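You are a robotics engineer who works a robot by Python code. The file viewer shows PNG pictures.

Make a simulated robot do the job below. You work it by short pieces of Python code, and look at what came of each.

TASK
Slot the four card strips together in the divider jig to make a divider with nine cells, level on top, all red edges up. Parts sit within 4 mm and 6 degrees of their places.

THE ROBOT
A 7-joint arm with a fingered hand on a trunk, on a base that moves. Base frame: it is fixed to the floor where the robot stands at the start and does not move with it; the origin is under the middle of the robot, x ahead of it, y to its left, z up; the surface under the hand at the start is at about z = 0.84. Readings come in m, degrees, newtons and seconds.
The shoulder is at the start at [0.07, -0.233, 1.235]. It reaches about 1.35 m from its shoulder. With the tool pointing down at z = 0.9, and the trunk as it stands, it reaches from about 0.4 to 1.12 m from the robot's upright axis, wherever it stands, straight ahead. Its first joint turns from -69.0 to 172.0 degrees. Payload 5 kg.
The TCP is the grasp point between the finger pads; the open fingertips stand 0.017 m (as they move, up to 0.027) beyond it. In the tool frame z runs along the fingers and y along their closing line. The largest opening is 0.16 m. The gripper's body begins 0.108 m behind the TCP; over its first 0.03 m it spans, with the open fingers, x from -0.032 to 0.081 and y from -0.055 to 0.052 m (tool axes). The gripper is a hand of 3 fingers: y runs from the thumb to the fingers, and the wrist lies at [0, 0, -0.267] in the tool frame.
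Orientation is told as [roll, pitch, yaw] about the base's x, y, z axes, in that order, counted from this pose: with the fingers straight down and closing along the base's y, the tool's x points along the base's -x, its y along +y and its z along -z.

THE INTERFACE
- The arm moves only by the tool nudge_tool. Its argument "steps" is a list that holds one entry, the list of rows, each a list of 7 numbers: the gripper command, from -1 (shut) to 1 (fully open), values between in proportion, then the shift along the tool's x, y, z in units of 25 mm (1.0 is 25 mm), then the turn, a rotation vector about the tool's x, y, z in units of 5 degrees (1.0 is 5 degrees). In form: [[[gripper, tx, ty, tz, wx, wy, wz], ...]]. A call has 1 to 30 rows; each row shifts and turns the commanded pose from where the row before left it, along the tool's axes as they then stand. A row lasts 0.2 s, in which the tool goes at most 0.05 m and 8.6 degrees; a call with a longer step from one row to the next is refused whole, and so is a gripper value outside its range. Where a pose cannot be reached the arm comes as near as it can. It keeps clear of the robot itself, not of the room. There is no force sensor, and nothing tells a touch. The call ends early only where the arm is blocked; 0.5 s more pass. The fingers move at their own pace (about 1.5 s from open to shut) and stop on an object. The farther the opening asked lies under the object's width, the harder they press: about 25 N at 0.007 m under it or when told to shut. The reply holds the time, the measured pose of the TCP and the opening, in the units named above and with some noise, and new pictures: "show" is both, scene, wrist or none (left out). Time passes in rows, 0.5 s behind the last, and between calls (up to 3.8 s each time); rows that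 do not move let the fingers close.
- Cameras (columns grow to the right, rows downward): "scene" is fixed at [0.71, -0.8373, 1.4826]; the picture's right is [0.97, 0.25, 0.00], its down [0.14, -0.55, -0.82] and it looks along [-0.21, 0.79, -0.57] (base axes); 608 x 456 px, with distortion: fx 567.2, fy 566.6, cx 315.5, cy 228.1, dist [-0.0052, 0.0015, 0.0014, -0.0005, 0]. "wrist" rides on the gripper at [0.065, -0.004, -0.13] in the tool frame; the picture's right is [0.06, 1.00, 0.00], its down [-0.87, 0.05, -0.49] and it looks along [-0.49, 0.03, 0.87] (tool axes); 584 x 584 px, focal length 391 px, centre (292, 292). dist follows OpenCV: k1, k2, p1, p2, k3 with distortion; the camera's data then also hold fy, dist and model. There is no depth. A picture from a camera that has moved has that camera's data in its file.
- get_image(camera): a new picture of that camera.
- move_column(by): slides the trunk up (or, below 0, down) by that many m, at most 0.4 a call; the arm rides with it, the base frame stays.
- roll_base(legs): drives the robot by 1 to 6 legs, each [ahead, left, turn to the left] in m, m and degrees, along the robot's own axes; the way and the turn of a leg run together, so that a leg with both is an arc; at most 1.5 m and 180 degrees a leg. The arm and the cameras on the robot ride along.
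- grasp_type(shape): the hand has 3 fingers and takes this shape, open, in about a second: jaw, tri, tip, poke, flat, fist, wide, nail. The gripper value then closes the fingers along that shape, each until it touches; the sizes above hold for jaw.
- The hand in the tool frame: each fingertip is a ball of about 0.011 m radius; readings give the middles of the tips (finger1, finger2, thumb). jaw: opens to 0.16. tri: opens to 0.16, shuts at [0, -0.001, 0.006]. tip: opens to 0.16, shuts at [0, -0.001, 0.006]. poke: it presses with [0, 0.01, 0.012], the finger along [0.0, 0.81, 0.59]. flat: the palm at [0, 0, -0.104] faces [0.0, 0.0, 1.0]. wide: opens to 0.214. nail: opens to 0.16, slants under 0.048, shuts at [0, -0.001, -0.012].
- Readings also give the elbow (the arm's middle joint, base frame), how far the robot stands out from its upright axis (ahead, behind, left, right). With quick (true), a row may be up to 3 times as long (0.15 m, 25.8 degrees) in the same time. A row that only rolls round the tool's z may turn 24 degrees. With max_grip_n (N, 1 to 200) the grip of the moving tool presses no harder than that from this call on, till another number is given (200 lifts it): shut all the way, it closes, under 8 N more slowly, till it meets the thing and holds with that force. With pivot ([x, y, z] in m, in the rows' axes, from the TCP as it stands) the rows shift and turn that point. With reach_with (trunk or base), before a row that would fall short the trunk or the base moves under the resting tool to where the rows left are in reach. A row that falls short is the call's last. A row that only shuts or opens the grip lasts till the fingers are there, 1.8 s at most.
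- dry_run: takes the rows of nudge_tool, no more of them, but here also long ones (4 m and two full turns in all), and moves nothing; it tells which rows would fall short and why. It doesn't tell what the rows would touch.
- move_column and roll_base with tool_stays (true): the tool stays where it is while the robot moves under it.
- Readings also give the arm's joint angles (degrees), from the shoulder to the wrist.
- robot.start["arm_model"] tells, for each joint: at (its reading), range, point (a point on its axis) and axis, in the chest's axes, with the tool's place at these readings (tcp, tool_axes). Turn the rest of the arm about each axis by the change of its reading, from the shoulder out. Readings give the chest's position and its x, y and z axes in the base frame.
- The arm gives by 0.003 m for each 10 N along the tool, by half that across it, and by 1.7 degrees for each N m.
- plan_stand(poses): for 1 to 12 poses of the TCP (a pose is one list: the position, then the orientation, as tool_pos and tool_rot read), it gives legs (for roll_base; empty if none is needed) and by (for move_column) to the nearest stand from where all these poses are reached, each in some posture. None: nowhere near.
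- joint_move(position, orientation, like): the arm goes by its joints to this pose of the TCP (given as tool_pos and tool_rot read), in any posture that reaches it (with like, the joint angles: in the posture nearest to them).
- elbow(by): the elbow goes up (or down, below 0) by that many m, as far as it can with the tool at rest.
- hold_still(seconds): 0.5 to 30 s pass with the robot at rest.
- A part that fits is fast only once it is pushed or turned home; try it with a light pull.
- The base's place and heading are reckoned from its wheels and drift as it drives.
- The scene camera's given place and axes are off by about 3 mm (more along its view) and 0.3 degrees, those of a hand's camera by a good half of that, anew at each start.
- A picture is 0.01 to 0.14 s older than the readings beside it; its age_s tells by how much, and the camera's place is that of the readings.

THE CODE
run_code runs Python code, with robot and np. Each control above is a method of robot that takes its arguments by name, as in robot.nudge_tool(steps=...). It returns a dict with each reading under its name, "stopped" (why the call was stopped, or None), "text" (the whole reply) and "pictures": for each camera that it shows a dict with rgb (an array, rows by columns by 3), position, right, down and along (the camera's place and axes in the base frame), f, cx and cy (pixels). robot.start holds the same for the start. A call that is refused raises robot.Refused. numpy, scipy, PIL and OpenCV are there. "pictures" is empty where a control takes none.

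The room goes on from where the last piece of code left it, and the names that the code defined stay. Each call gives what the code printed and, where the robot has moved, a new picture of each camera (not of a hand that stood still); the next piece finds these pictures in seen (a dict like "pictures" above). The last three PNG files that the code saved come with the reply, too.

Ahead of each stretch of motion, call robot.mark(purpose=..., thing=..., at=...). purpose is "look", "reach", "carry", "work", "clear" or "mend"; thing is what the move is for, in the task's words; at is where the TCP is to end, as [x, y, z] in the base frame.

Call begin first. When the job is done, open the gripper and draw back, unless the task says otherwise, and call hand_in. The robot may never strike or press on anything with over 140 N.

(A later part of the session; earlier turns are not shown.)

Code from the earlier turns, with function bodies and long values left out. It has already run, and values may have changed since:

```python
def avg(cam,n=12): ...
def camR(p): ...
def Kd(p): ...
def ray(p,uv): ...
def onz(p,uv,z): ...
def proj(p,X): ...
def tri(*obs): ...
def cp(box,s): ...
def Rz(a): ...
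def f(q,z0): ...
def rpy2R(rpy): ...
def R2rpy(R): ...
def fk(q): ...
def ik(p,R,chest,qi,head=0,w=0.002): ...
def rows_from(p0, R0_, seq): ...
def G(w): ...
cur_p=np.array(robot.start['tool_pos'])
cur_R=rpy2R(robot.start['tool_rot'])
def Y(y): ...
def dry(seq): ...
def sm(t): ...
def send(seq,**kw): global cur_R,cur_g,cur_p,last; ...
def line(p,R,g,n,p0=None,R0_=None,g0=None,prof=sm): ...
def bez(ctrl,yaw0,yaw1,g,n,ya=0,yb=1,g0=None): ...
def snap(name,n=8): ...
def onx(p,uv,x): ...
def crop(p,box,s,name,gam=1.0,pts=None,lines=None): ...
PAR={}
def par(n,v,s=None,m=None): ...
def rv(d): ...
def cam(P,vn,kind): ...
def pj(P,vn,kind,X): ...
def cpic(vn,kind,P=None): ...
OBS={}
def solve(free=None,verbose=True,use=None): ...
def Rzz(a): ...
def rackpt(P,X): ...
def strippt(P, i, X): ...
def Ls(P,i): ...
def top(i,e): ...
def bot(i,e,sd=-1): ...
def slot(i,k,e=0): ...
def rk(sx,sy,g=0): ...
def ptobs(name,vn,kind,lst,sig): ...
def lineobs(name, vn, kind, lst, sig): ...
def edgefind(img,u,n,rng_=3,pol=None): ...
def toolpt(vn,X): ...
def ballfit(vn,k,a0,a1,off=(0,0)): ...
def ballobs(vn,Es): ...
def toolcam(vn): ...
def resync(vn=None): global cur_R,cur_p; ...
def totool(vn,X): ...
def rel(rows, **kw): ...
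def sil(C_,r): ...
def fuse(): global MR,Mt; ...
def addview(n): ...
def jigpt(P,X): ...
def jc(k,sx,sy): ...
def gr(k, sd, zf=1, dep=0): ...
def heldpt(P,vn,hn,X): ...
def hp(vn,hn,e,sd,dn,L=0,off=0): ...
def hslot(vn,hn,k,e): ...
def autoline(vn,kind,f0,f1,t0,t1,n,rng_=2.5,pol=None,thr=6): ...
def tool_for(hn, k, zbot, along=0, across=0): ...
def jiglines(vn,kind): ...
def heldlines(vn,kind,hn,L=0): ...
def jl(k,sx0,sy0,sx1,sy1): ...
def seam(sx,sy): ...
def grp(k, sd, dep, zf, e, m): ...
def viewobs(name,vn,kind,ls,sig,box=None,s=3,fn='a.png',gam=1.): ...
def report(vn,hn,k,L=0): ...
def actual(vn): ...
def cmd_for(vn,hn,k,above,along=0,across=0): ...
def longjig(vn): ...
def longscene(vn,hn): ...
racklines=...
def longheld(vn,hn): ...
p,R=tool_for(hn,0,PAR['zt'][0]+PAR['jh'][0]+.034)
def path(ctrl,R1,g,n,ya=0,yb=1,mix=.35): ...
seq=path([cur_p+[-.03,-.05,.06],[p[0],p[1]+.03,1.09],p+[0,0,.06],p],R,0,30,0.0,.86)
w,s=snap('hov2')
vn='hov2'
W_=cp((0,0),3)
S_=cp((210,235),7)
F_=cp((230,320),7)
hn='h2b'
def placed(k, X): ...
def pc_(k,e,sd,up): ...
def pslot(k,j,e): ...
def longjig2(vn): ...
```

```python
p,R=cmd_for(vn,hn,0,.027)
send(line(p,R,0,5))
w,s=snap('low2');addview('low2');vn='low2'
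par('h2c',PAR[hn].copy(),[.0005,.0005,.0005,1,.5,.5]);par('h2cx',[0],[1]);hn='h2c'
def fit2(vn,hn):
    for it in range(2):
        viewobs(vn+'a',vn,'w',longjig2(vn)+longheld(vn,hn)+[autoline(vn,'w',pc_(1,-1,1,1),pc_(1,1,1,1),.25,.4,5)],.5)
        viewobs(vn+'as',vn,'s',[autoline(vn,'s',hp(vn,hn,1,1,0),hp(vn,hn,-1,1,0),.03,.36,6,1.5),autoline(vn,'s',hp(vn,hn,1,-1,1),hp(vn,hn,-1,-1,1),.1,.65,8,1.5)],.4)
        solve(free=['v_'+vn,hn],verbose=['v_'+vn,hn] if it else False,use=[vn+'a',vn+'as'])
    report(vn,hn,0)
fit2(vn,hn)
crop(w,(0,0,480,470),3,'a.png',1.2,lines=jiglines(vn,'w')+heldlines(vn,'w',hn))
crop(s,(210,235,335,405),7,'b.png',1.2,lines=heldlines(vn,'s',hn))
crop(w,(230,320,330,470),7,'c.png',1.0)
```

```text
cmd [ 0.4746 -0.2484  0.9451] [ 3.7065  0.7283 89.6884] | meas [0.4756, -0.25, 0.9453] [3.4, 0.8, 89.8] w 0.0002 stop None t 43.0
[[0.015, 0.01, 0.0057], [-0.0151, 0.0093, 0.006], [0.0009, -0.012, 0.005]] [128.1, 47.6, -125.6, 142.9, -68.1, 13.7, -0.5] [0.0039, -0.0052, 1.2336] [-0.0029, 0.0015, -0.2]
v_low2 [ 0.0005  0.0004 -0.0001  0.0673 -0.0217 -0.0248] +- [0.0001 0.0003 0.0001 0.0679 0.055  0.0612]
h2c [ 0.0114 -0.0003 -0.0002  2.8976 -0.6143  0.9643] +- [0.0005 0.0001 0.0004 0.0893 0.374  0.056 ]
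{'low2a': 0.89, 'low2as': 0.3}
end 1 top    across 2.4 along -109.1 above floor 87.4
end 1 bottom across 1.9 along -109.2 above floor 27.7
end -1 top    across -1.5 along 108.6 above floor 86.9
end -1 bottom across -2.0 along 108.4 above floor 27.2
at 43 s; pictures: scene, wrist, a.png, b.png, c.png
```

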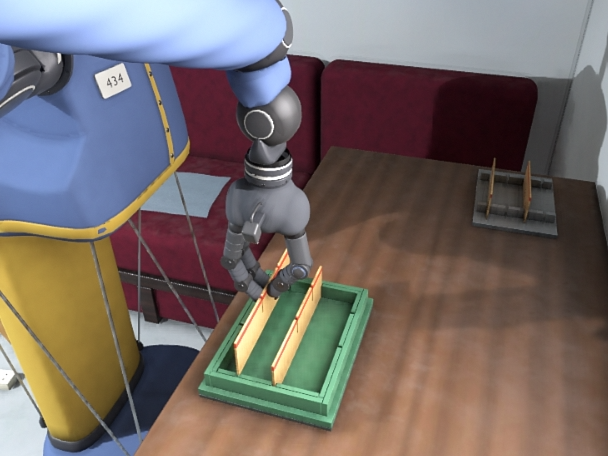

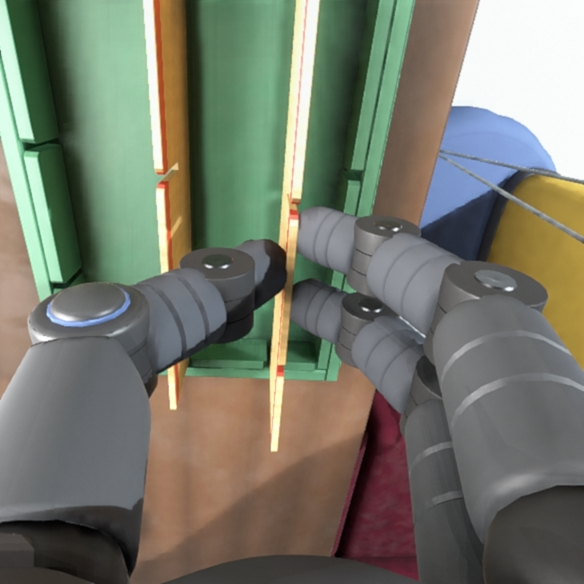

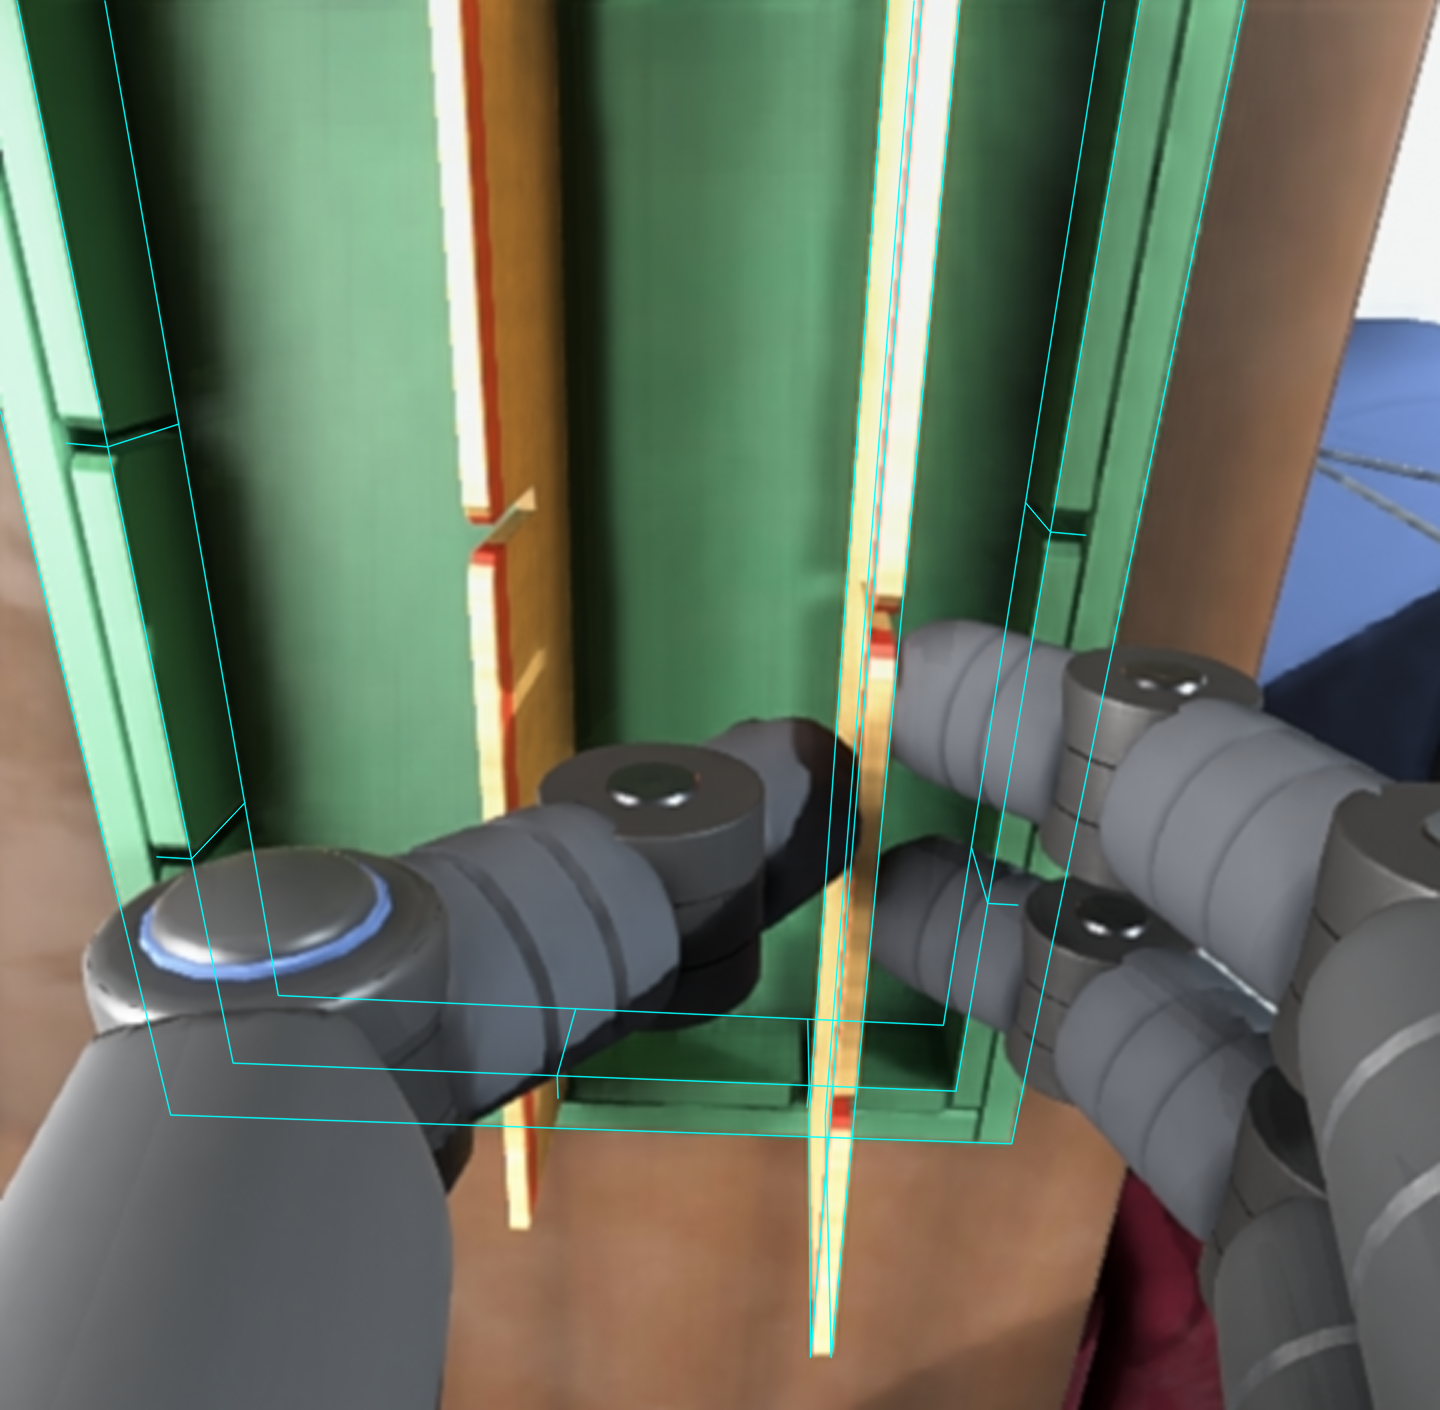

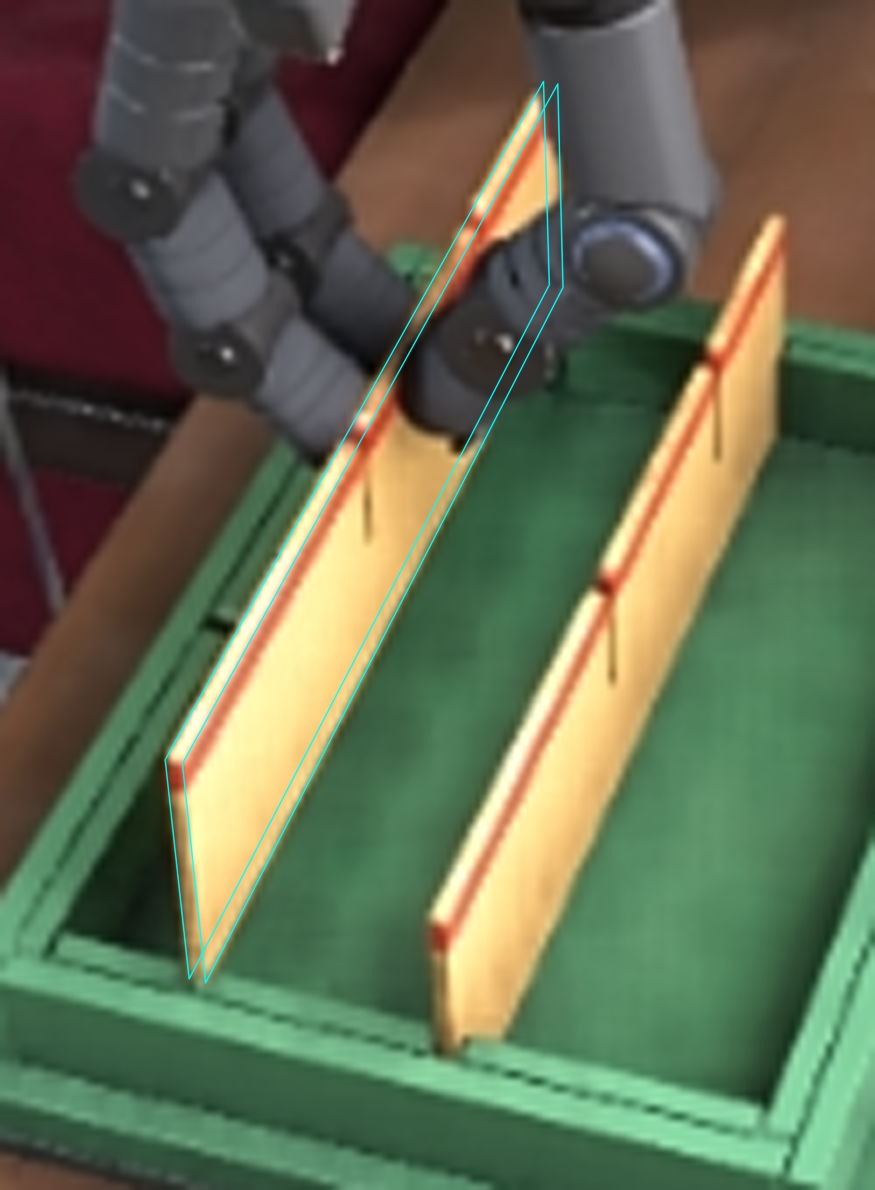

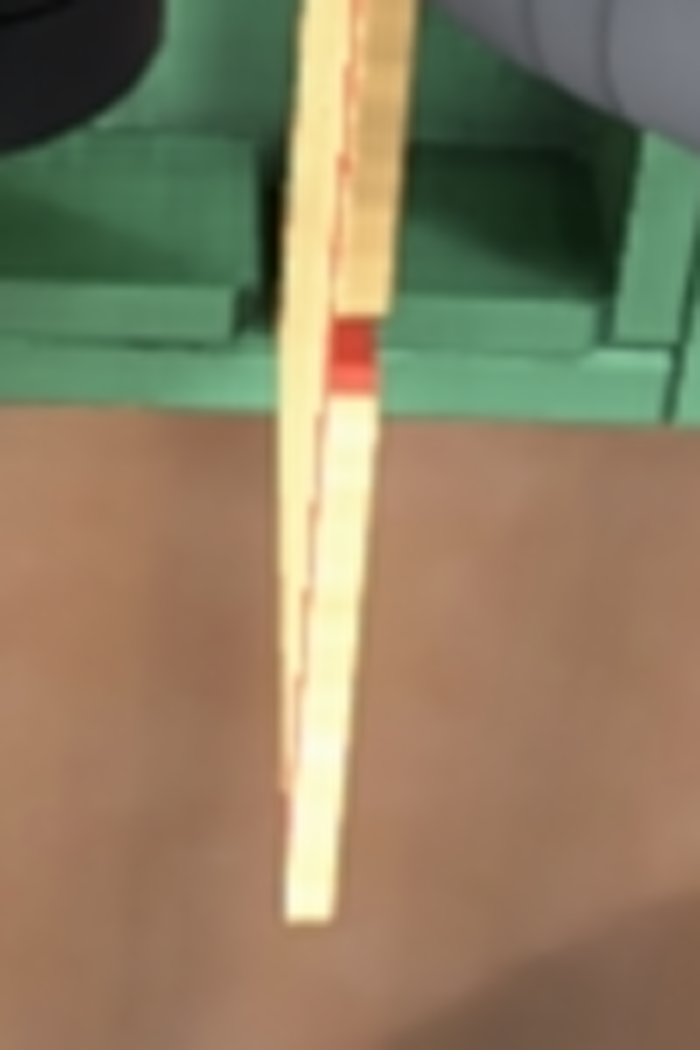

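```python
S_=cp((210,235),7)
ptobs('low2p',vn,'w',[(grp(0,1,0,1,1,1),F_(238,286)),(grp(0,1,0,0,1,0),F_(252,142)),(hp(vn,hn,-1,0,0),F_(309,922)),(hslot(vn,hn,0,1),W_(889,595)),(hslot(vn,hn,0,-1),W_(881,657)),(hslot(vn,hn,1,1),F_(362,314)),(hslot(vn,hn,1,-1),F_(351,394)),
(grp(2,1,0,1,-1,1),W_(98,418)),(grp(2,1,0,1,1,1),W_(114,469)),(grp(2,-1,0,1,-1,1),W_(1056,510)),(grp(2,-1,0,1,1,1),W_(1048,558))],.6)
ptobs('low2sp',vn,'s',[(hp(vn,hn,1,0,0),S_(176,763)),(hp(vn,hn,1,0,1),S_(200,988)),(hslot(vn,hn,0,0),S_(360,436)),(hslot(vn,hn,1,0),S_(476,223))],.4)
solve(free=['v_'+vn,hn,'jg'],verbose=True,use=[vn+'a',vn+'as','low2p','low2sp','jigs','hov4p','low4p']);report(vn,hn,0)
p,R=cmd_for(vn,hn,0,.026);p2,R2=cmd_for(vn,hn,0,.0215)
send(line(p,R,0,2)+line(p2,R2,0,3,p,R))
w,s=snap('in2');addview('in2');vn='in2'
par('h2d',PAR[hn].copy(),[.0005,.0005,.0005,1,.5,.5]);par('h2dx',[0],[1]);hn='h2d'
fit2(vn,hn)
crop(w,(0,0,480,470),2,'a.png',1.2,lines=jiglines(vn,'w')+heldlines(vn,'w',hn))
crop(s,(210,320,300,405),10,'b.png',1.2)
crop(w,(230,320,330,470),7,'c.png',1.0)
```

```text
jg [-0.0419  0.0098 -0.014   0.057 ] +- [0.0003 0.0001 0.0001 0.0008]
v_low2 [ 0.0004  0.0004 -0.0002  0.077  -0.0449  0.0337] +- [0.0001 0.0002 0.0001 0.0586 0.062  0.0515]
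h2c [ 0.0116 -0.0002  0.0002  2.9004 -0.5235  0.9489] +- [0.0002 0.0001 0.0003 0.0849 0.1563 0.0454]
{'jigs': 0.93, 'hov4p': 1.24, 'low4p': 1.56, 'low2a': 0.89, 'low2as': 0.48, 'low2p': 0.99, 'low2sp': 1.02}
end 1 top    across 2.5 along -109.2 above floor 87.1
end 1 bottom across 2.1 along -109.4 above floor 27.4
end -1 top    across -1.7 along 108.4 above floor 86.4
end -1 bottom across -2.1 along 108.2 above floor 26.7
cmd [ 0.4744 -0.248   0.9396] [ 3.2441  0.5297 88.5809] | meas [0.4747, -0.2487, 0.939] [3.5, 0.7, 88.8] w 0.0002 stop None t 44.1
[[0.015, 0.01, 0.0057], [-0.0151, 0.0093, 0.006], [0.0009, -0.012, 0.005]] [127.4, 47.6, -125.7, 142.8, -67.9, 13.1, 0.5] [0.0038, -0.0056, 1.2335] [-0.0029, 0.0015, -0.2]
v_in2 [ 0.0003  0.0005 -0.0001  0.0698 -0.0943 -0.0943] +- [0.0001 0.0003 0.0001 0.0684 0.0554 0.0623]
h2d [ 0.0116 -0.0002 -0.0001  3.4072 -0.4814  1.063 ] +- [0.0005 0.0001 0.0004 0.0894 0.3692 0.0567]
{'in2a': 0.78, 'in2as': 0.27}
end 1 top    across -0.7 along -108.6 above floor 81.7
end 1 bottom across -0.7 along -108.8 above floor 22.0
end -1 top    across -0.2 along 109.1 above floor 81.1
end -1 bottom across -0.2 along 108.9 above floor 21.4
at 44 s; pictures: scene, wrist, a.png, b.png, c.png
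```

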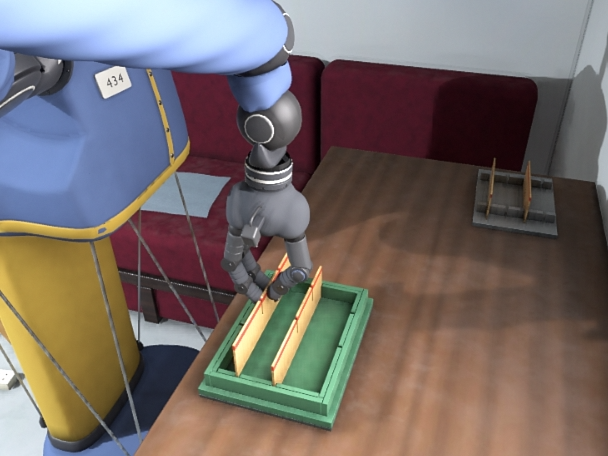

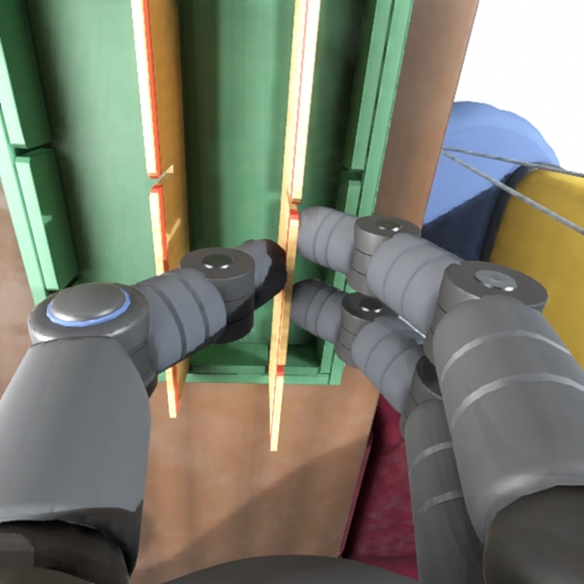

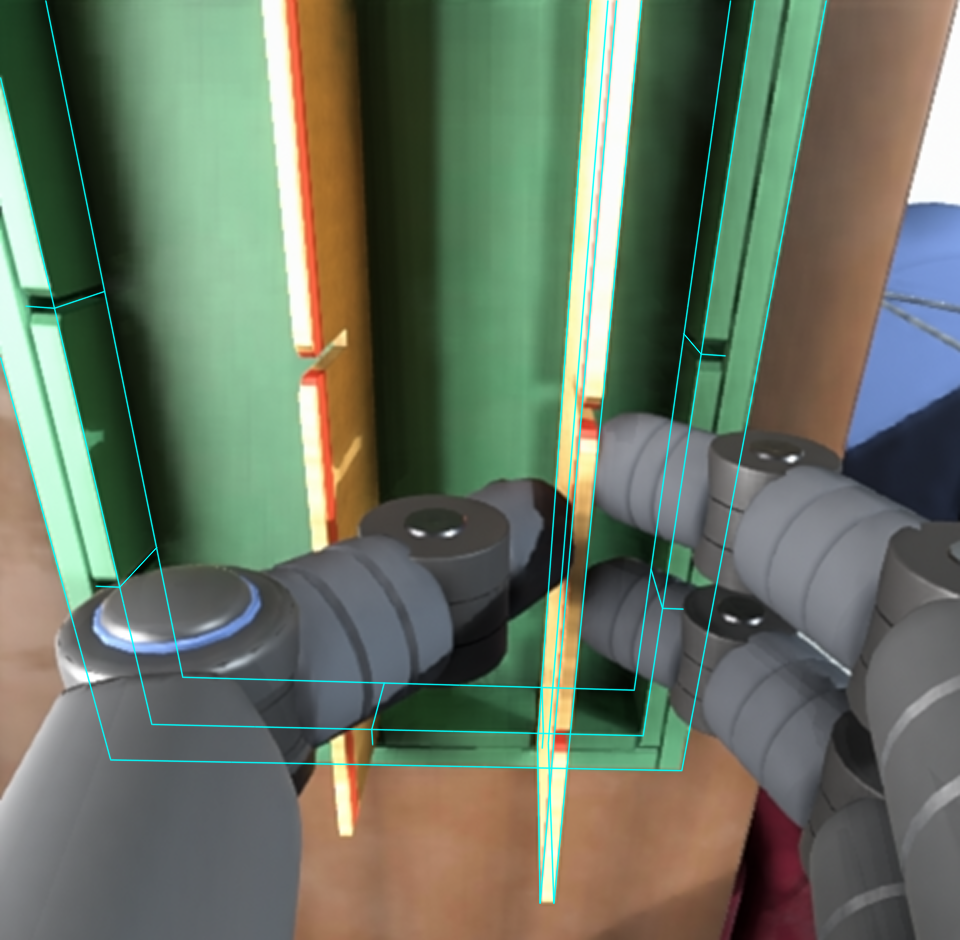

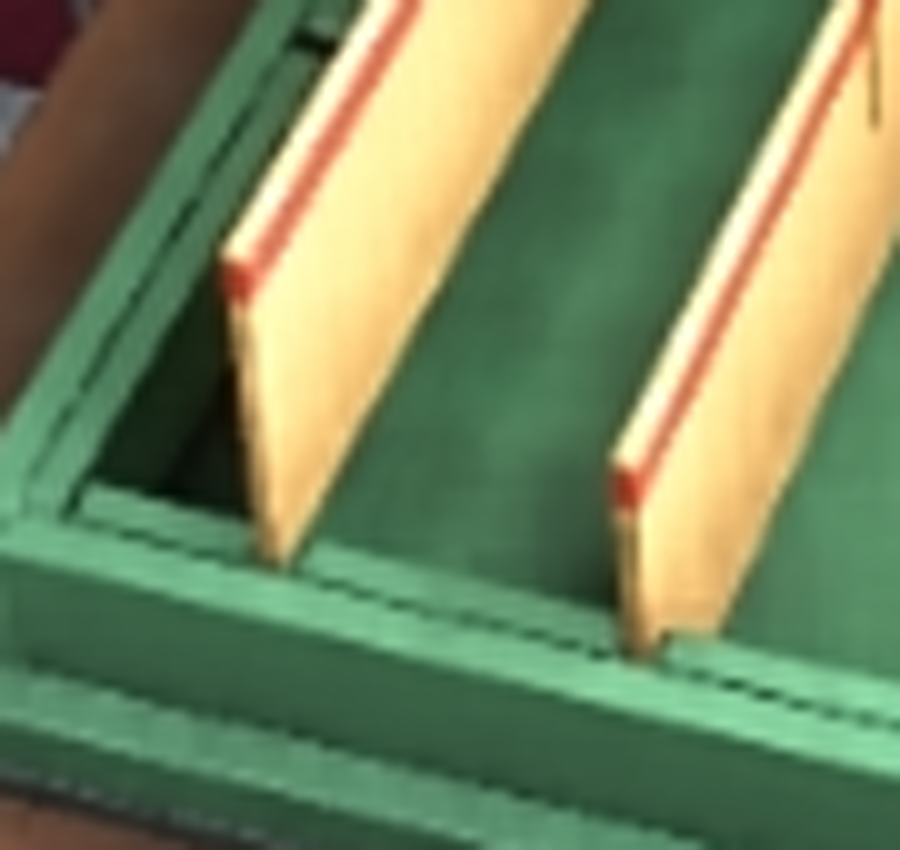

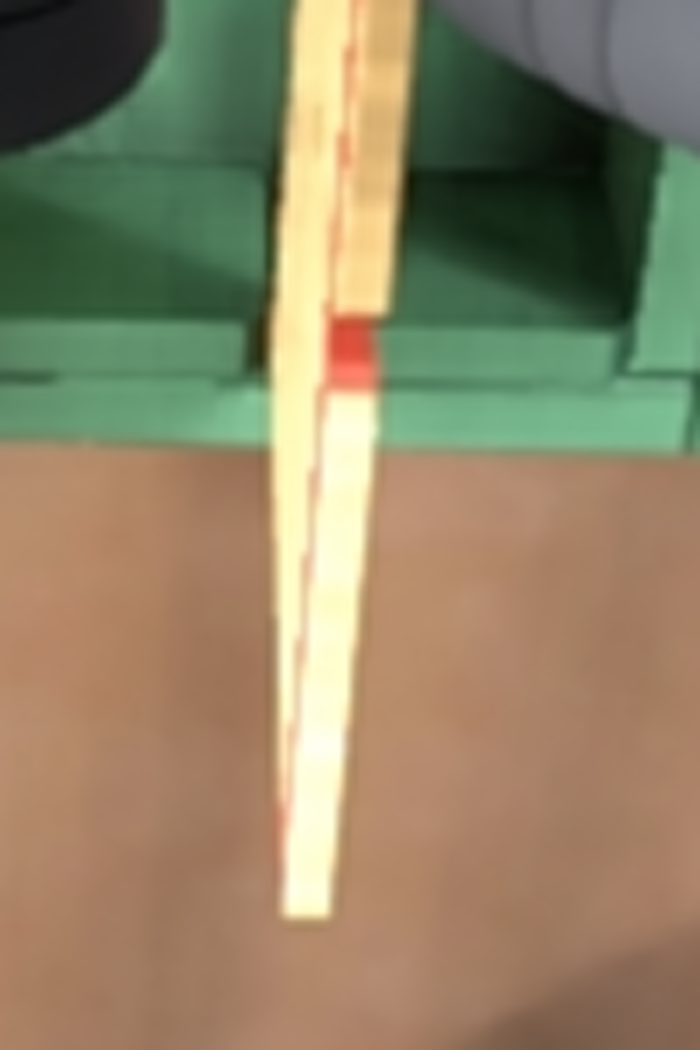

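```python
p1,R1=cmd_for(vn,hn,0,.020);p,R=cmd_for(vn,hn,0,-.001)
send([(p1,R1,0)]+line(p,R,0,6,p1,R1))
w,s=snap('seat2');addview('seat2');vn='seat2'
par('h2e',PAR[hn].copy(),[.0005,.0005,.001,1,.5,.5]);par('h2ex',[0],[1]);hn='h2e'
fit2(vn,hn)
crop(w,(0,0,480,470),2,'a.png',1.2,lines=jiglines(vn,'w')+heldlines(vn,'w',hn))
crop(s,(210,245,335,405),7,'b.png',1.2,lines=heldlines(vn,'s',hn))
```

```text
cmd [ 0.4749 -0.2483  0.9169] [ 3.2556  0.3557 88.6978] | meas [0.4752, -0.2488, 0.9181] [3.0, 0.6, 88.8] w 0.0002 stop None t 45.7
[[0.015, 0.01, 0.0057], [-0.0151, 0.0093, 0.006], [0.0009, -0.012, 0.005]] [125.3, 47.5, -127.0, 142.8, -66.9, 9.6, 0.2] [0.0045, -0.0052, 1.2334] [-0.0029, 0.0015, -0.2]
v_seat2 [-0.0006 -0.0005  0.0009 -0.0401  0.0645  0.0303] +- [0.0001 0.0003 0.0002 0.0703 0.0741 0.067 ]
h2e [ 0.0116 -0.      0.0007  3.6478 -0.7699  1.0594] +- [0.0005 0.0001 0.0005 0.0909 0.397  0.0577]
{'seat2a': 0.61, 'seat2as': 0.82}
end 1 top    across -0.7 along -109.9 above floor 59.6
end 1 bottom across -0.1 along -109.8 above floor -0.1
end -1 top    across -0.6 along 107.7 above floor 60.2
end -1 bottom across -0.1 along 107.9 above floor 0.5
at 46 s; pictures: scene, wrist, a.png, b.png
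```

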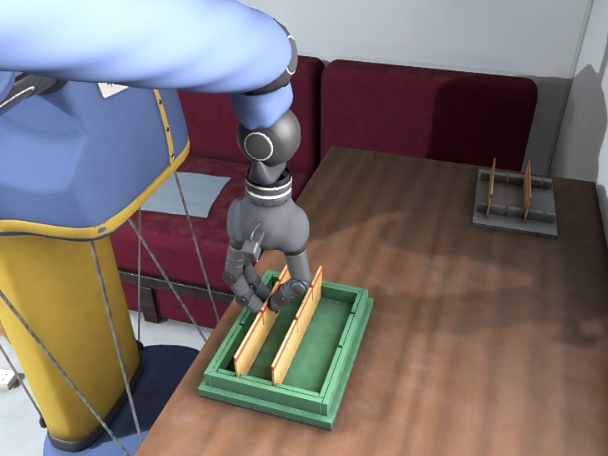

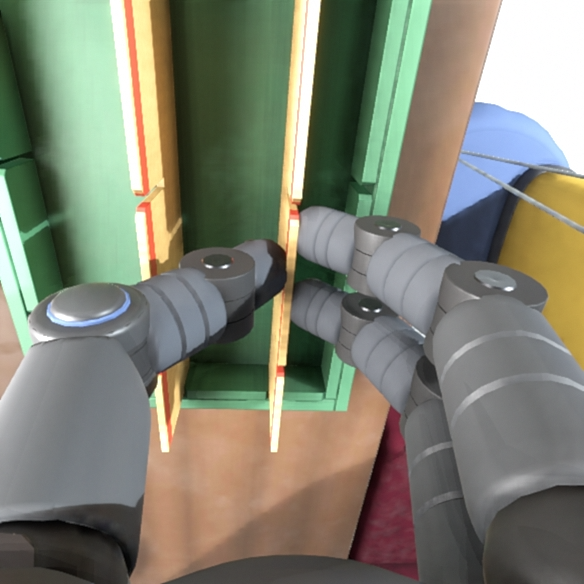

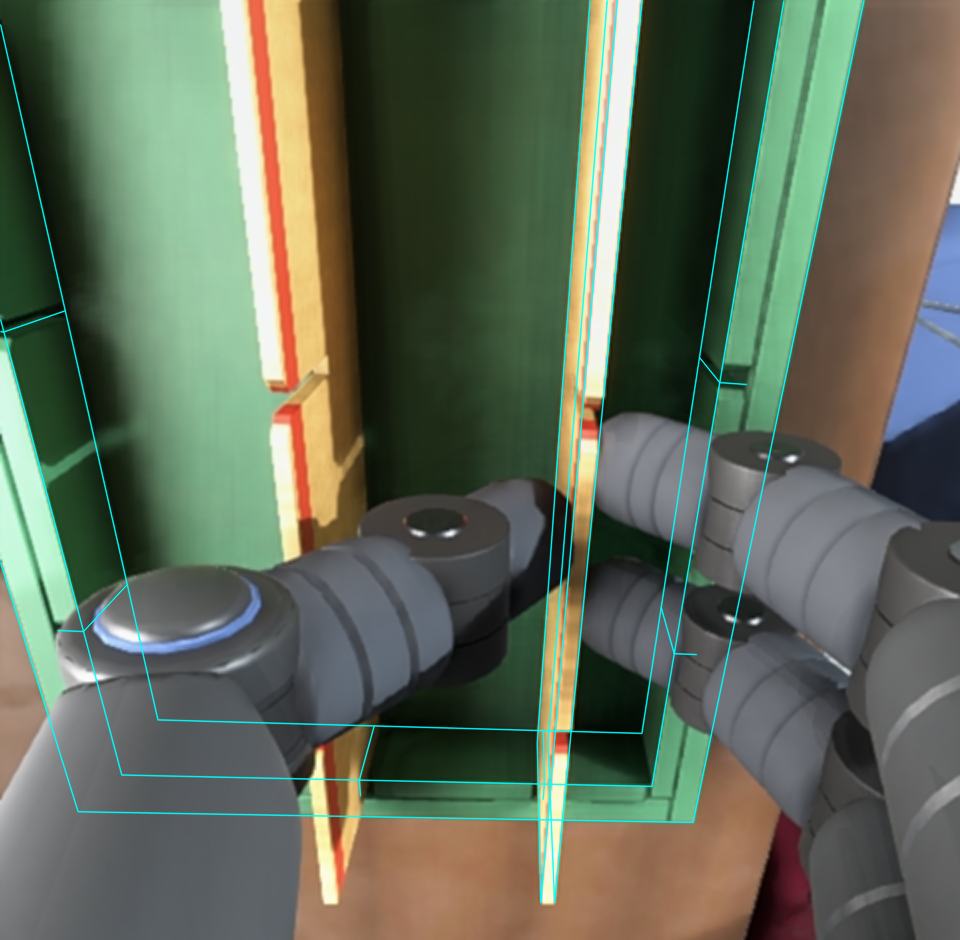

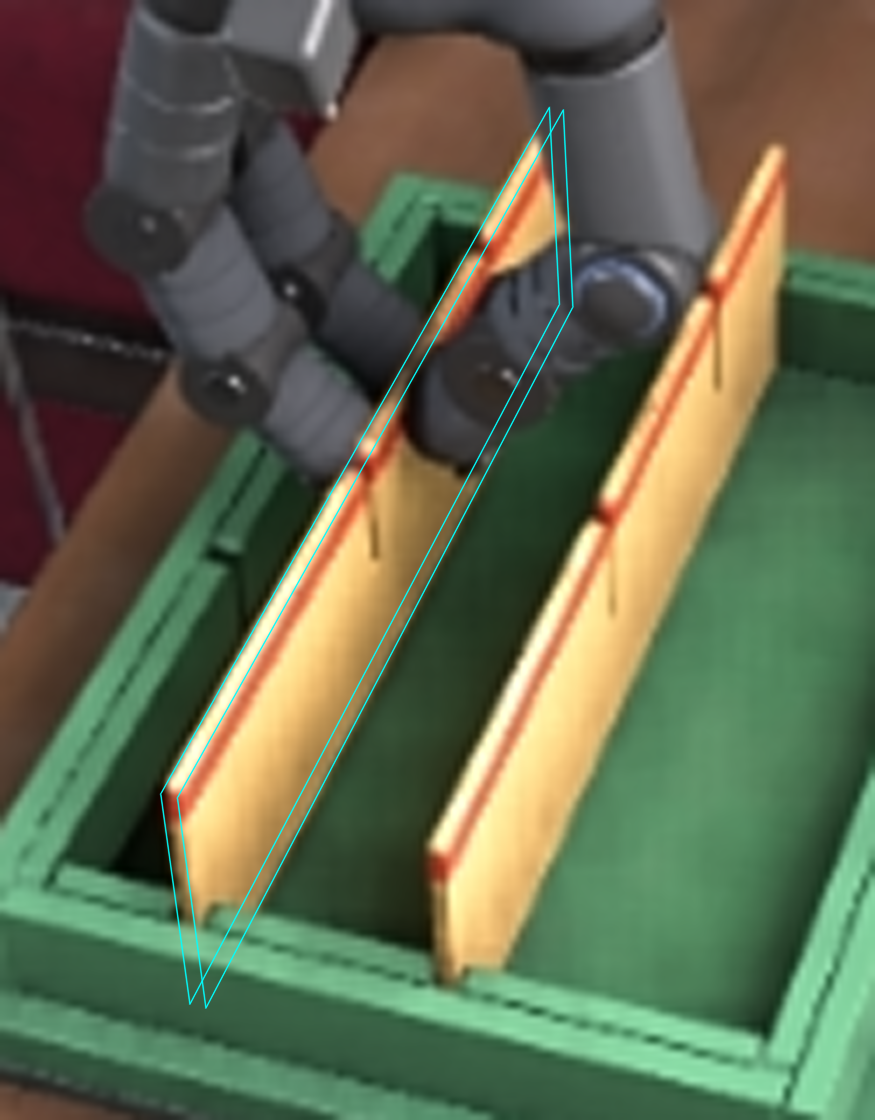

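```python
robot.mark(purpose='clear',thing='second long card strip',at=list(cur_p+[0,0,.04]))
send([(cur_p.copy(),cur_R,.016)]+line(cur_p+[0,0,.04],cur_R,.016,4,g0=.016,prof=lambda t:t**1.5))
g1=strippt(PAR,1,[0,.041,PAR['dim'][2]])[0];yaw1=PAR['rack'][2]+PAR['s1'][2]+90;print(g1,yaw1)
robot.mark(purpose='reach',thing='first short card strip',at=[g1[0],g1[1],.902])
seq=path([cur_p+[0.01,0.01,.07],[g1[0]-.02,g1[1]-.04,1.04],[g1[0],g1[1],.942]],[0,0,yaw1],.016,23,0.02,.95)
send(seq)
w,s=snap('pre1');addview('pre1');vn='pre1'
crop(w,(0,0,500,470),2,'a.png',.7,lines=racklines(vn,(1,5)));crop(s,(210,245,335,405),7,'b.png',1.2)
```

```text
cmd [ 0.4749 -0.2483  0.9569] [ 3.2556  0.3557 88.6978] | meas [0.4751, -0.2482, 0.9581] [3.1, 0.5, 88.8] w 0.0159 stop None t 48.0
[[0.015, 0.018, 0.0064], [-0.0146, 0.018, 0.0053], [0.0002, -0.0197, 0.0053]] [128.9, 48.4, -124.5, 143.1, -68.7, 14.8, 0.4] [0.0044, -0.0053, 1.2333] [-0.0029, 0.0015, -0.2]
[0.7958 0.2808 0.908 ] 88.11741108533258
max step 44.233203603993005 0.18627539083352965
cmd [0.7958 0.2808 0.942 ] [ 0.      0.     88.1174] | meas [0.796, 0.2811, 0.9436] [0.1, 0.1, 88.0] w 0.016 stop None t 53.5
[[0.015, 0.018, 0.0064], [-0.0146, 0.018, 0.0053], [0.0002, -0.0197, 0.0053]] [113.3, -12.3, -119.6, 71.2, -63.9, 32.2, -3.1] [0.0057, 0.0001, 1.2334] [-0.0029, 0.0015, -0.2]
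at 54 s; pictures: scene, wrist, a.png, b.png
```

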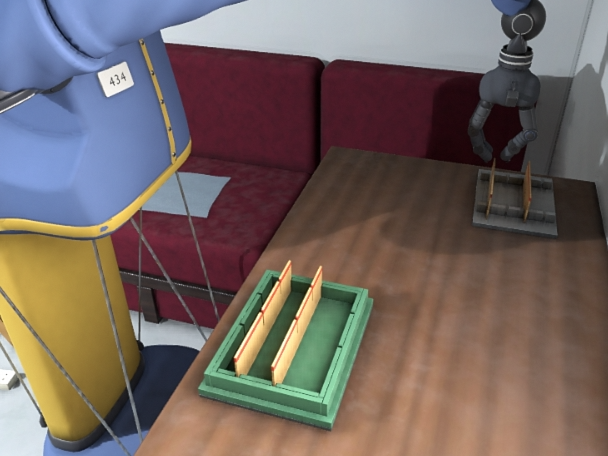

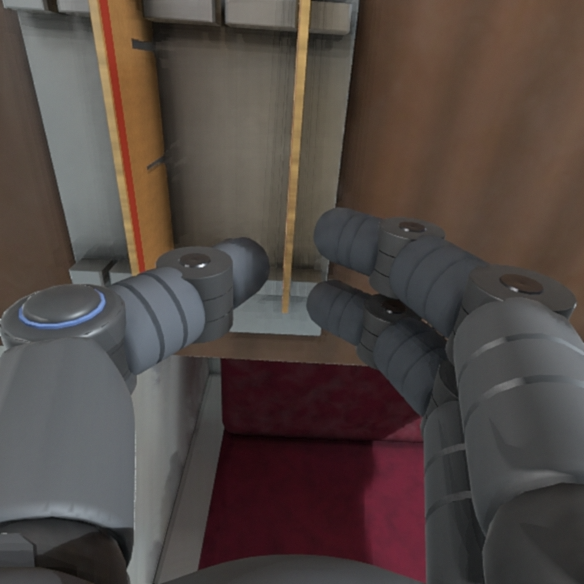

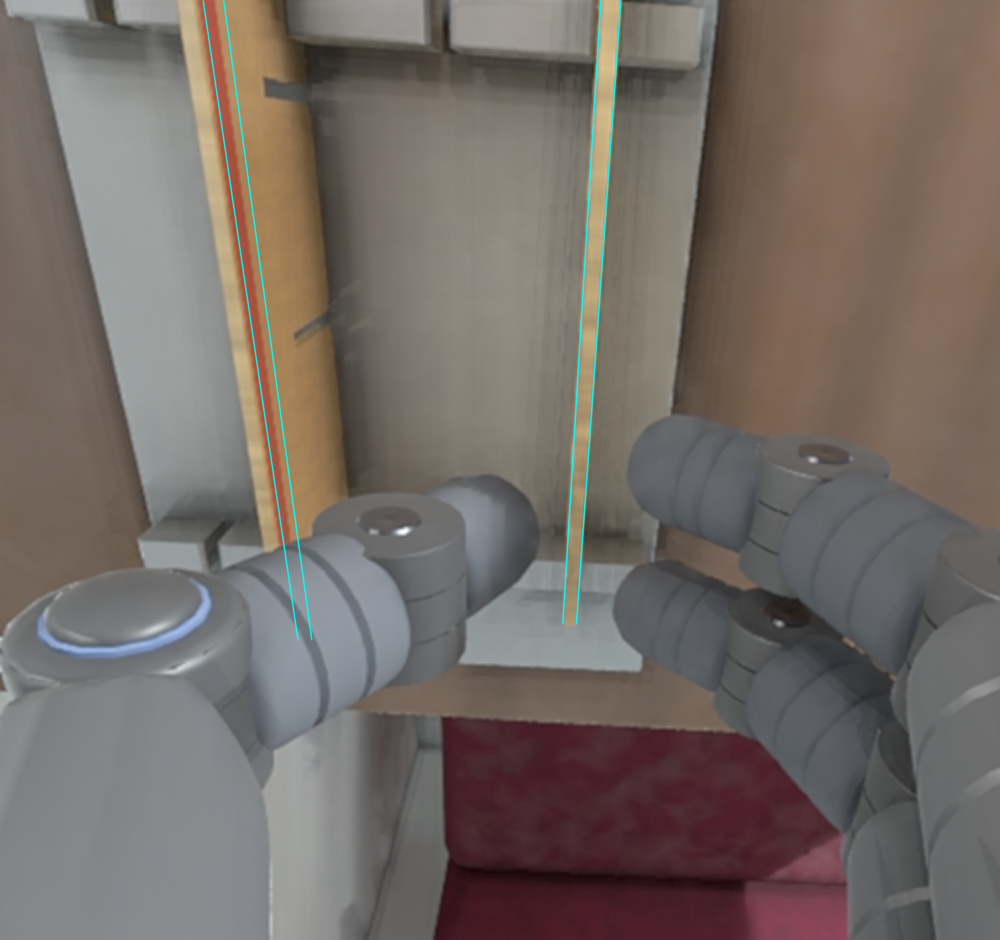

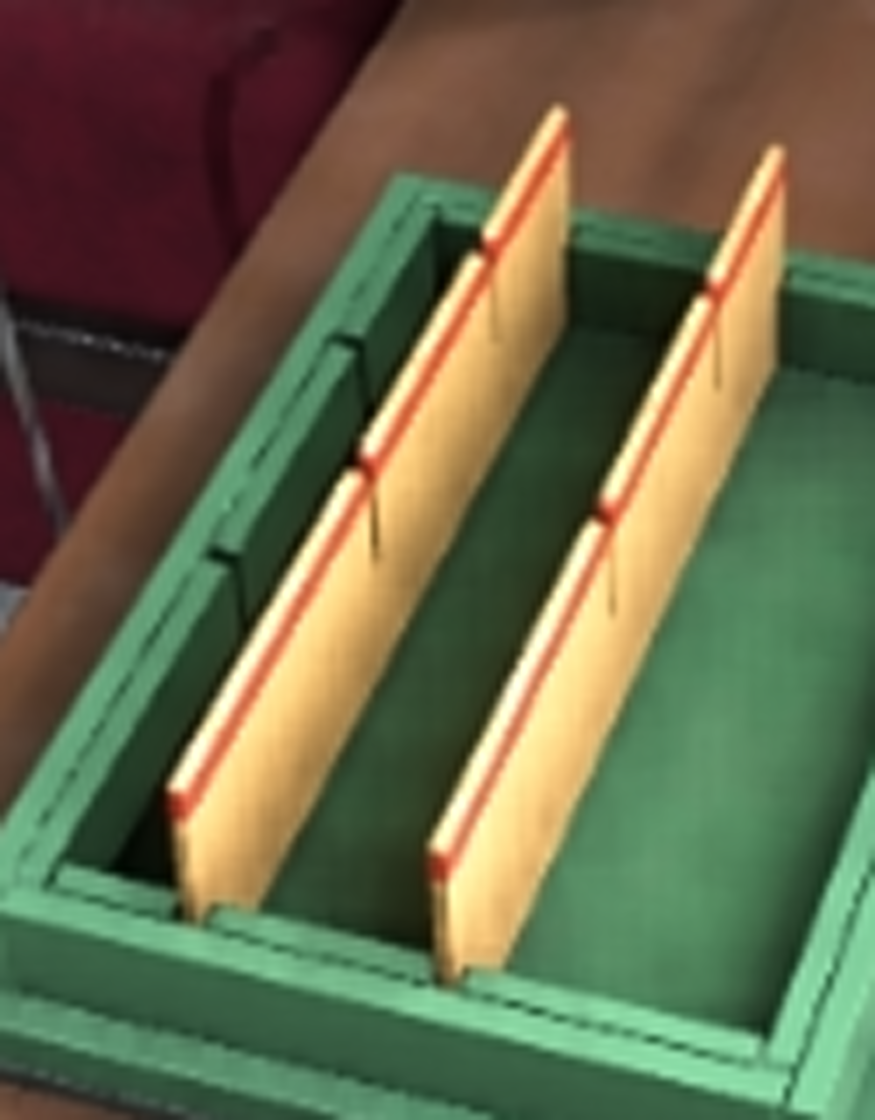

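```python
print(totool(vn,top(1,-1)(PAR)),totool(vn,top(1,1)(PAR)))
send(line(cur_p+[0,0,-.040],cur_R,.016,6)+[(cur_p+[0,0,-.040],cur_R,0)]*2,max_grip_n=12)
ft=last['fingertips']
if ft[0][1]-ft[2][1]<.0225:
    robot.mark(purpose='carry',thing='first short card strip',at=[.56,-.205,.913])
    send(line(cur_p+[0,0,.075],cur_R,0,7,prof=lambda t:.5*sm(t)+.5*t*t))
w,s=snap('lift1');addview('lift1');vn='lift1'
crop(w,(200,0,400,400),3,'a.png',.7);crop(s,(455,100,565,230),8,'b.png',.6)
```

```text
[[ 0.1192 -0.0006  0.0349]] [[-0.0378 -0.0004  0.0345]]
cmd [0.7958 0.2808 0.902 ] [ 0.      0.     88.1174] | meas [0.7958, 0.2803, 0.9024] [0.1, 0.1, 88.0] w 0.0009 stop None t 56.3
[[0.0149, 0.0104, 0.0062], [-0.0147, 0.0105, 0.0063], [0.0002, -0.0106, 0.004]] [110.7, -12.7, -121.0, 71.1, -62.0, 30.1, -2.2] [0.0064, -0.0003, 1.2353] [-0.0029, 0.0015, -0.2]
cmd [0.7958 0.2808 0.977 ] [ 0.      0.     88.1174] | meas [0.7953, 0.2804, 0.9761] [0.1, 0.1, 88.0] w 0.0006 stop None t 58.2
[[0.0149, 0.0104, 0.0062], [-0.0147, 0.0105, 0.0063], [0.0002, -0.0106, 0.004]] [115.9, -12.3, -119.5, 71.2, -64.1, 34.8, -3.1] [0.0064, -0.0004, 1.2333] [-0.0029, 0.0015, -0.2]
at 58 s; pictures: scene, wrist, a.png, b.png
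```

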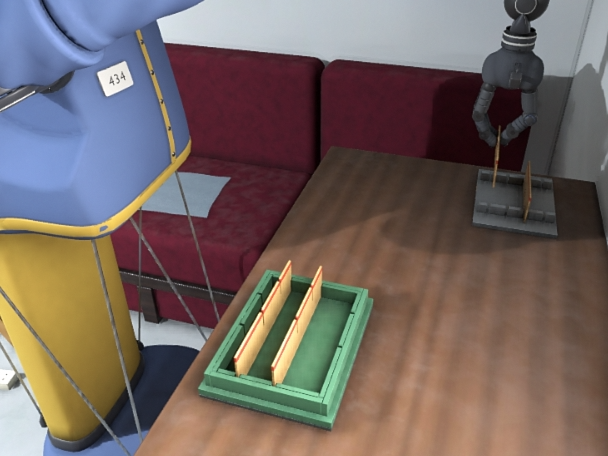

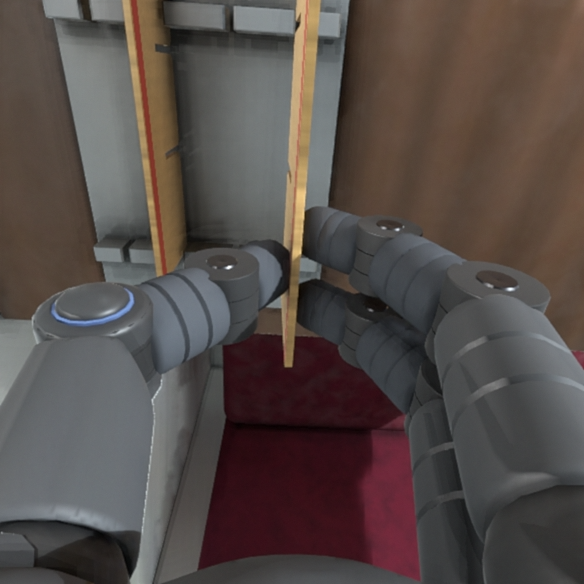

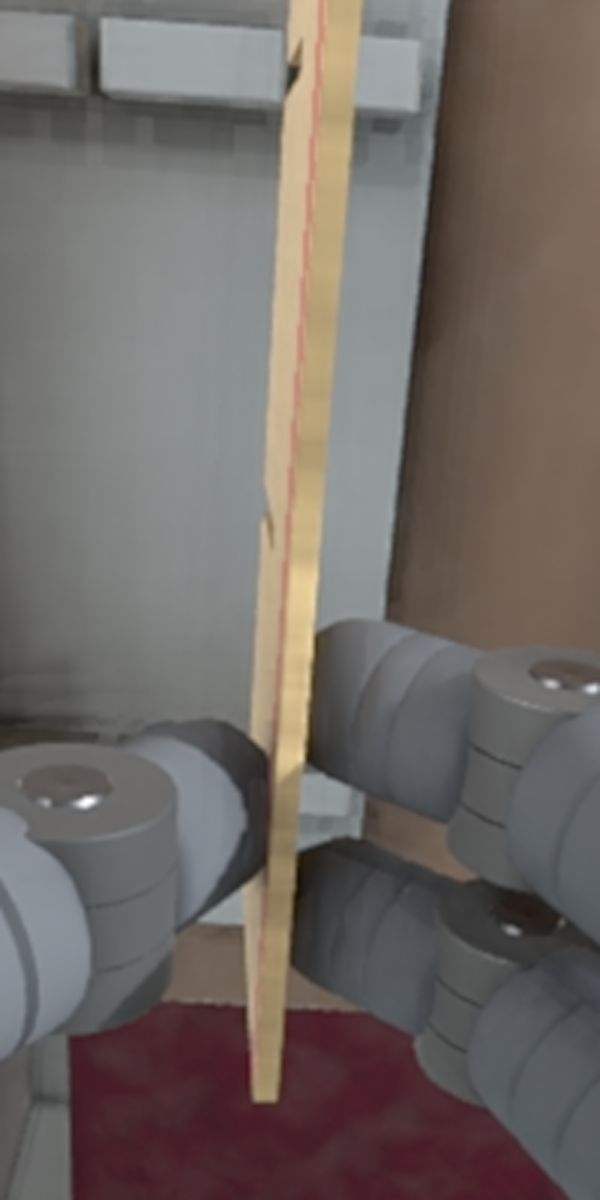

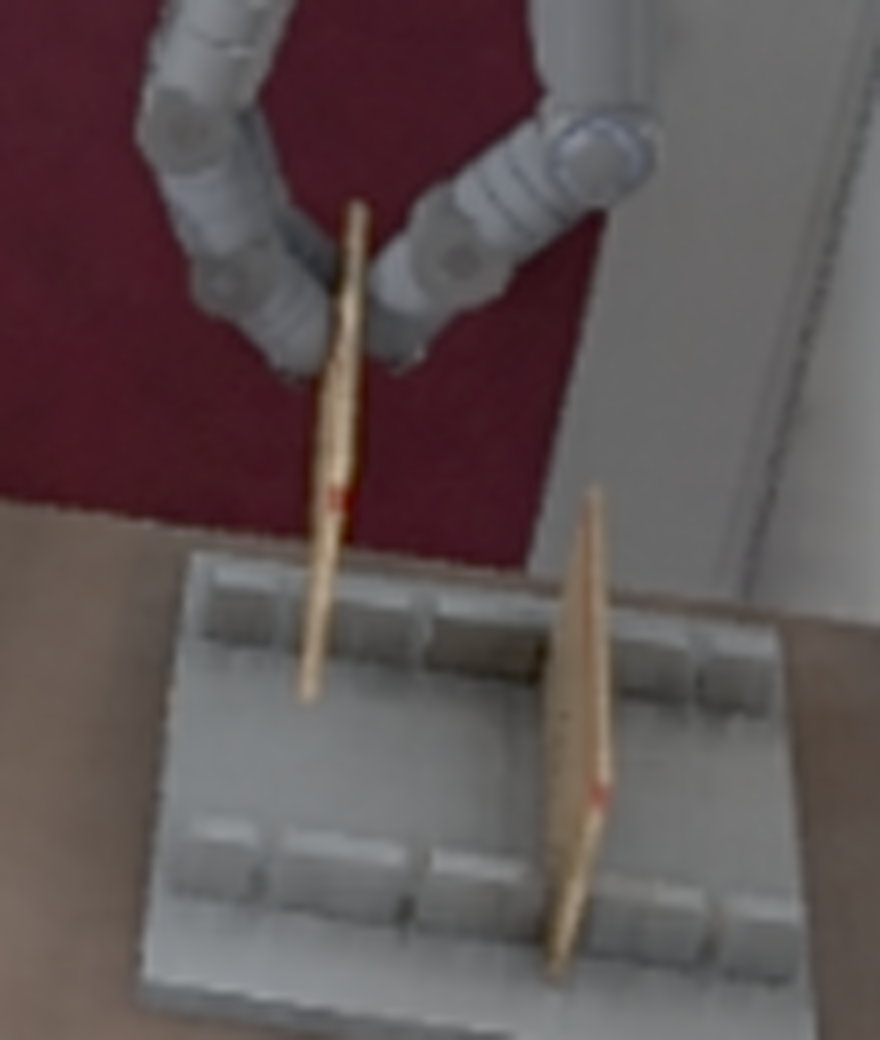

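```python
W_=cp((200,0),3);k_=cp((455,100),8);S_=cp((210,245),7)
par('h1',[.0407,0,-.0055,3,0,0],[.001,.002,.002,4,1,2]);par('h1x',[0],[1]);hn='h1'
def sp_(vn,hn,e,sd,dn): return hp(vn,hn,e,sd,dn,1)
ptobs('lift1w',vn,'w',[(sp_(vn,hn,-1,0,0),W_(264,1103))],.6)
lineobs('lift1l',vn,'w',[(sp_(vn,hn,1,1,0),sp_(vn,hn,-1,1,0),[W_(361,5),W_(318,600),W_(284,1050)]),(sp_(vn,hn,1,-1,0),sp_(vn,hn,-1,-1,0),[W_(327,5),W_(286,600)]),(sp_(vn,hn,1,-1,1),sp_(vn,hn,-1,-1,1),[W_(288,5),W_(256,600),W_(249,710)])],.5)
ptobs('lift1s',vn,'s',[(sp_(vn,hn,1,0,0),k_(339,487)),(sp_(vn,hn,1,0,1),k_(308,703)),(sp_(vn,hn,-1,0,0),k_(358,200))],.5)
solve(free=[hn],verbose=[hn],use=['lift1w','lift1l','lift1s'])
par('p0',[0]*6,[.0004,.001,.0002,1.5,.2,.05])
ptobs('placeds','pre1','s',[(pc_(1,-1,0,1),S_(440,851)),(pc_(1,1,0,1),S_(777,145)),(pslot(1,0,0),S_(605,511)),(pslot(1,1,0),S_(711,286)),(pc_(0,-1,0,1),S_(177,793)),(pc_(0,1,0,1),S_(561,104)),(pslot(0,0,0),S_(363,462)),(pslot(0,1,0),S_(484,243))],.4)
h2_=cp((0,0),2)
ptobs('placedw','seat2','w',[(pc_(1,1,0,1),h2_(331,904)),(pslot(1,0,-1),h2_(274,380)),(pslot(1,0,1),h2_(282,424)),(pc_(0,1,0,1),h2_(547,903)),(pslot(0,0,-1),h2_(592,397)),(pslot(0,0,1),h2_(588,438)),(pslot(0,1,-1),h2_(563,731)),(pslot(0,1,1),h2_(560,753))],.7)
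solve(free=['p0','p1','v_seat2'],verbose=True,use=['placeds','placedw','seat2a','hov2wp','hov2sp','hov2as'])
p,R=tool_for(hn,3,PAR['zt'][0]+PAR['jh'][0]+.072)
seq=path([cur_p+[-.02,-.04,.05],[p[0]+.01,p[1]+.04,1.06],p],R,0,22,0.03,.92)
t=robot.dry_run(steps=[rows_from(cur_p,cur_R,[(a,b_,G(g)) for a,b_,g in seq])])['text'];print(t)
send(seq)
w,s=snap('hov1');addview('hov1');vn='hov1'
def placedlines(vn,kind,ks):
    out=[]
    for k in ks:
        for sd in(-1,1):
            U=pj(PAR,vn,kind,np.linspace(pc_(k,-1,sd,1)(PAR)[0],pc_(k,1,sd,1)(PAR)[0],9));out+=[U[j:j+2] for j in range(8)]
    return out
crop(w,(0,0,584,420),2,'a.png',1.2,lines=jiglines(vn,'w')+heldlines(vn,'w',hn,1)+placedlines(vn,'w',(0,1)))
crop(s,(235,205,385,325),8,'b.png',1.2)
crop(w,(245,0,365,220),6,'c.png',1.0)
```

```text
h1 [ 0.0408  0.0013 -0.0064  2.9063 -0.9146 -0.281 ] +- [0.0008 0.0001 0.0007 0.145  0.3709 0.0867]
{'lift1w': 0.69, 'lift1l': 1.06, 'lift1s': 0.82}
p1 [ 0.      0.0006  0.     -0.3609 -0.0548 -0.0152] +- [0.0004 0.0002 0.0002 0.384  0.0753 0.0462]
v_seat2 [-0.0006 -0.      0.0007 -0.1148  0.1015 -0.0124] +- [0.0001 0.0002 0.0002 0.0607 0.0741 0.0595]
p0 [-0.     -0.0002  0.      0.1874 -0.0675 -0.0101] +- [0.0004 0.0002 0.0002 0.396  0.1125 0.0481]
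{'hov2wp': 0.9, 'hov2sp': 1.07, 'hov2as': 0.52, 'seat2a': 0.66, 'placeds': 0.87, 'placedw': 0.92}
max step 39.874916935470964 5.551804390498642
every row is in reach
fingertips at the last pose, as now bent (base frame): [[0.545, -0.195, 0.978], [0.575, -0.197, 0.978], [0.559, -0.217, 0.979]]
cmd [ 0.5597 -0.2073  0.9834] [ 2.9043  0.9213 -2.4574] | meas [0.5601, -0.2077, 0.9828] [2.7, 0.8, -2.5] w 0.0001 stop None t 63.6
[[0.0152, 0.0105, 0.0061], [-0.0147, 0.0105, 0.0063], [0.0002, -0.0106, 0.004]] [121.9, 46.6, -114.3, 133.4, -72.4, 16.0, 87.4] [0.0056, -0.005, 1.2349] [-0.0029, 0.0015, -0.2]
at 64 s; pictures: scene, wrist, a.png, b.png, c.png
```

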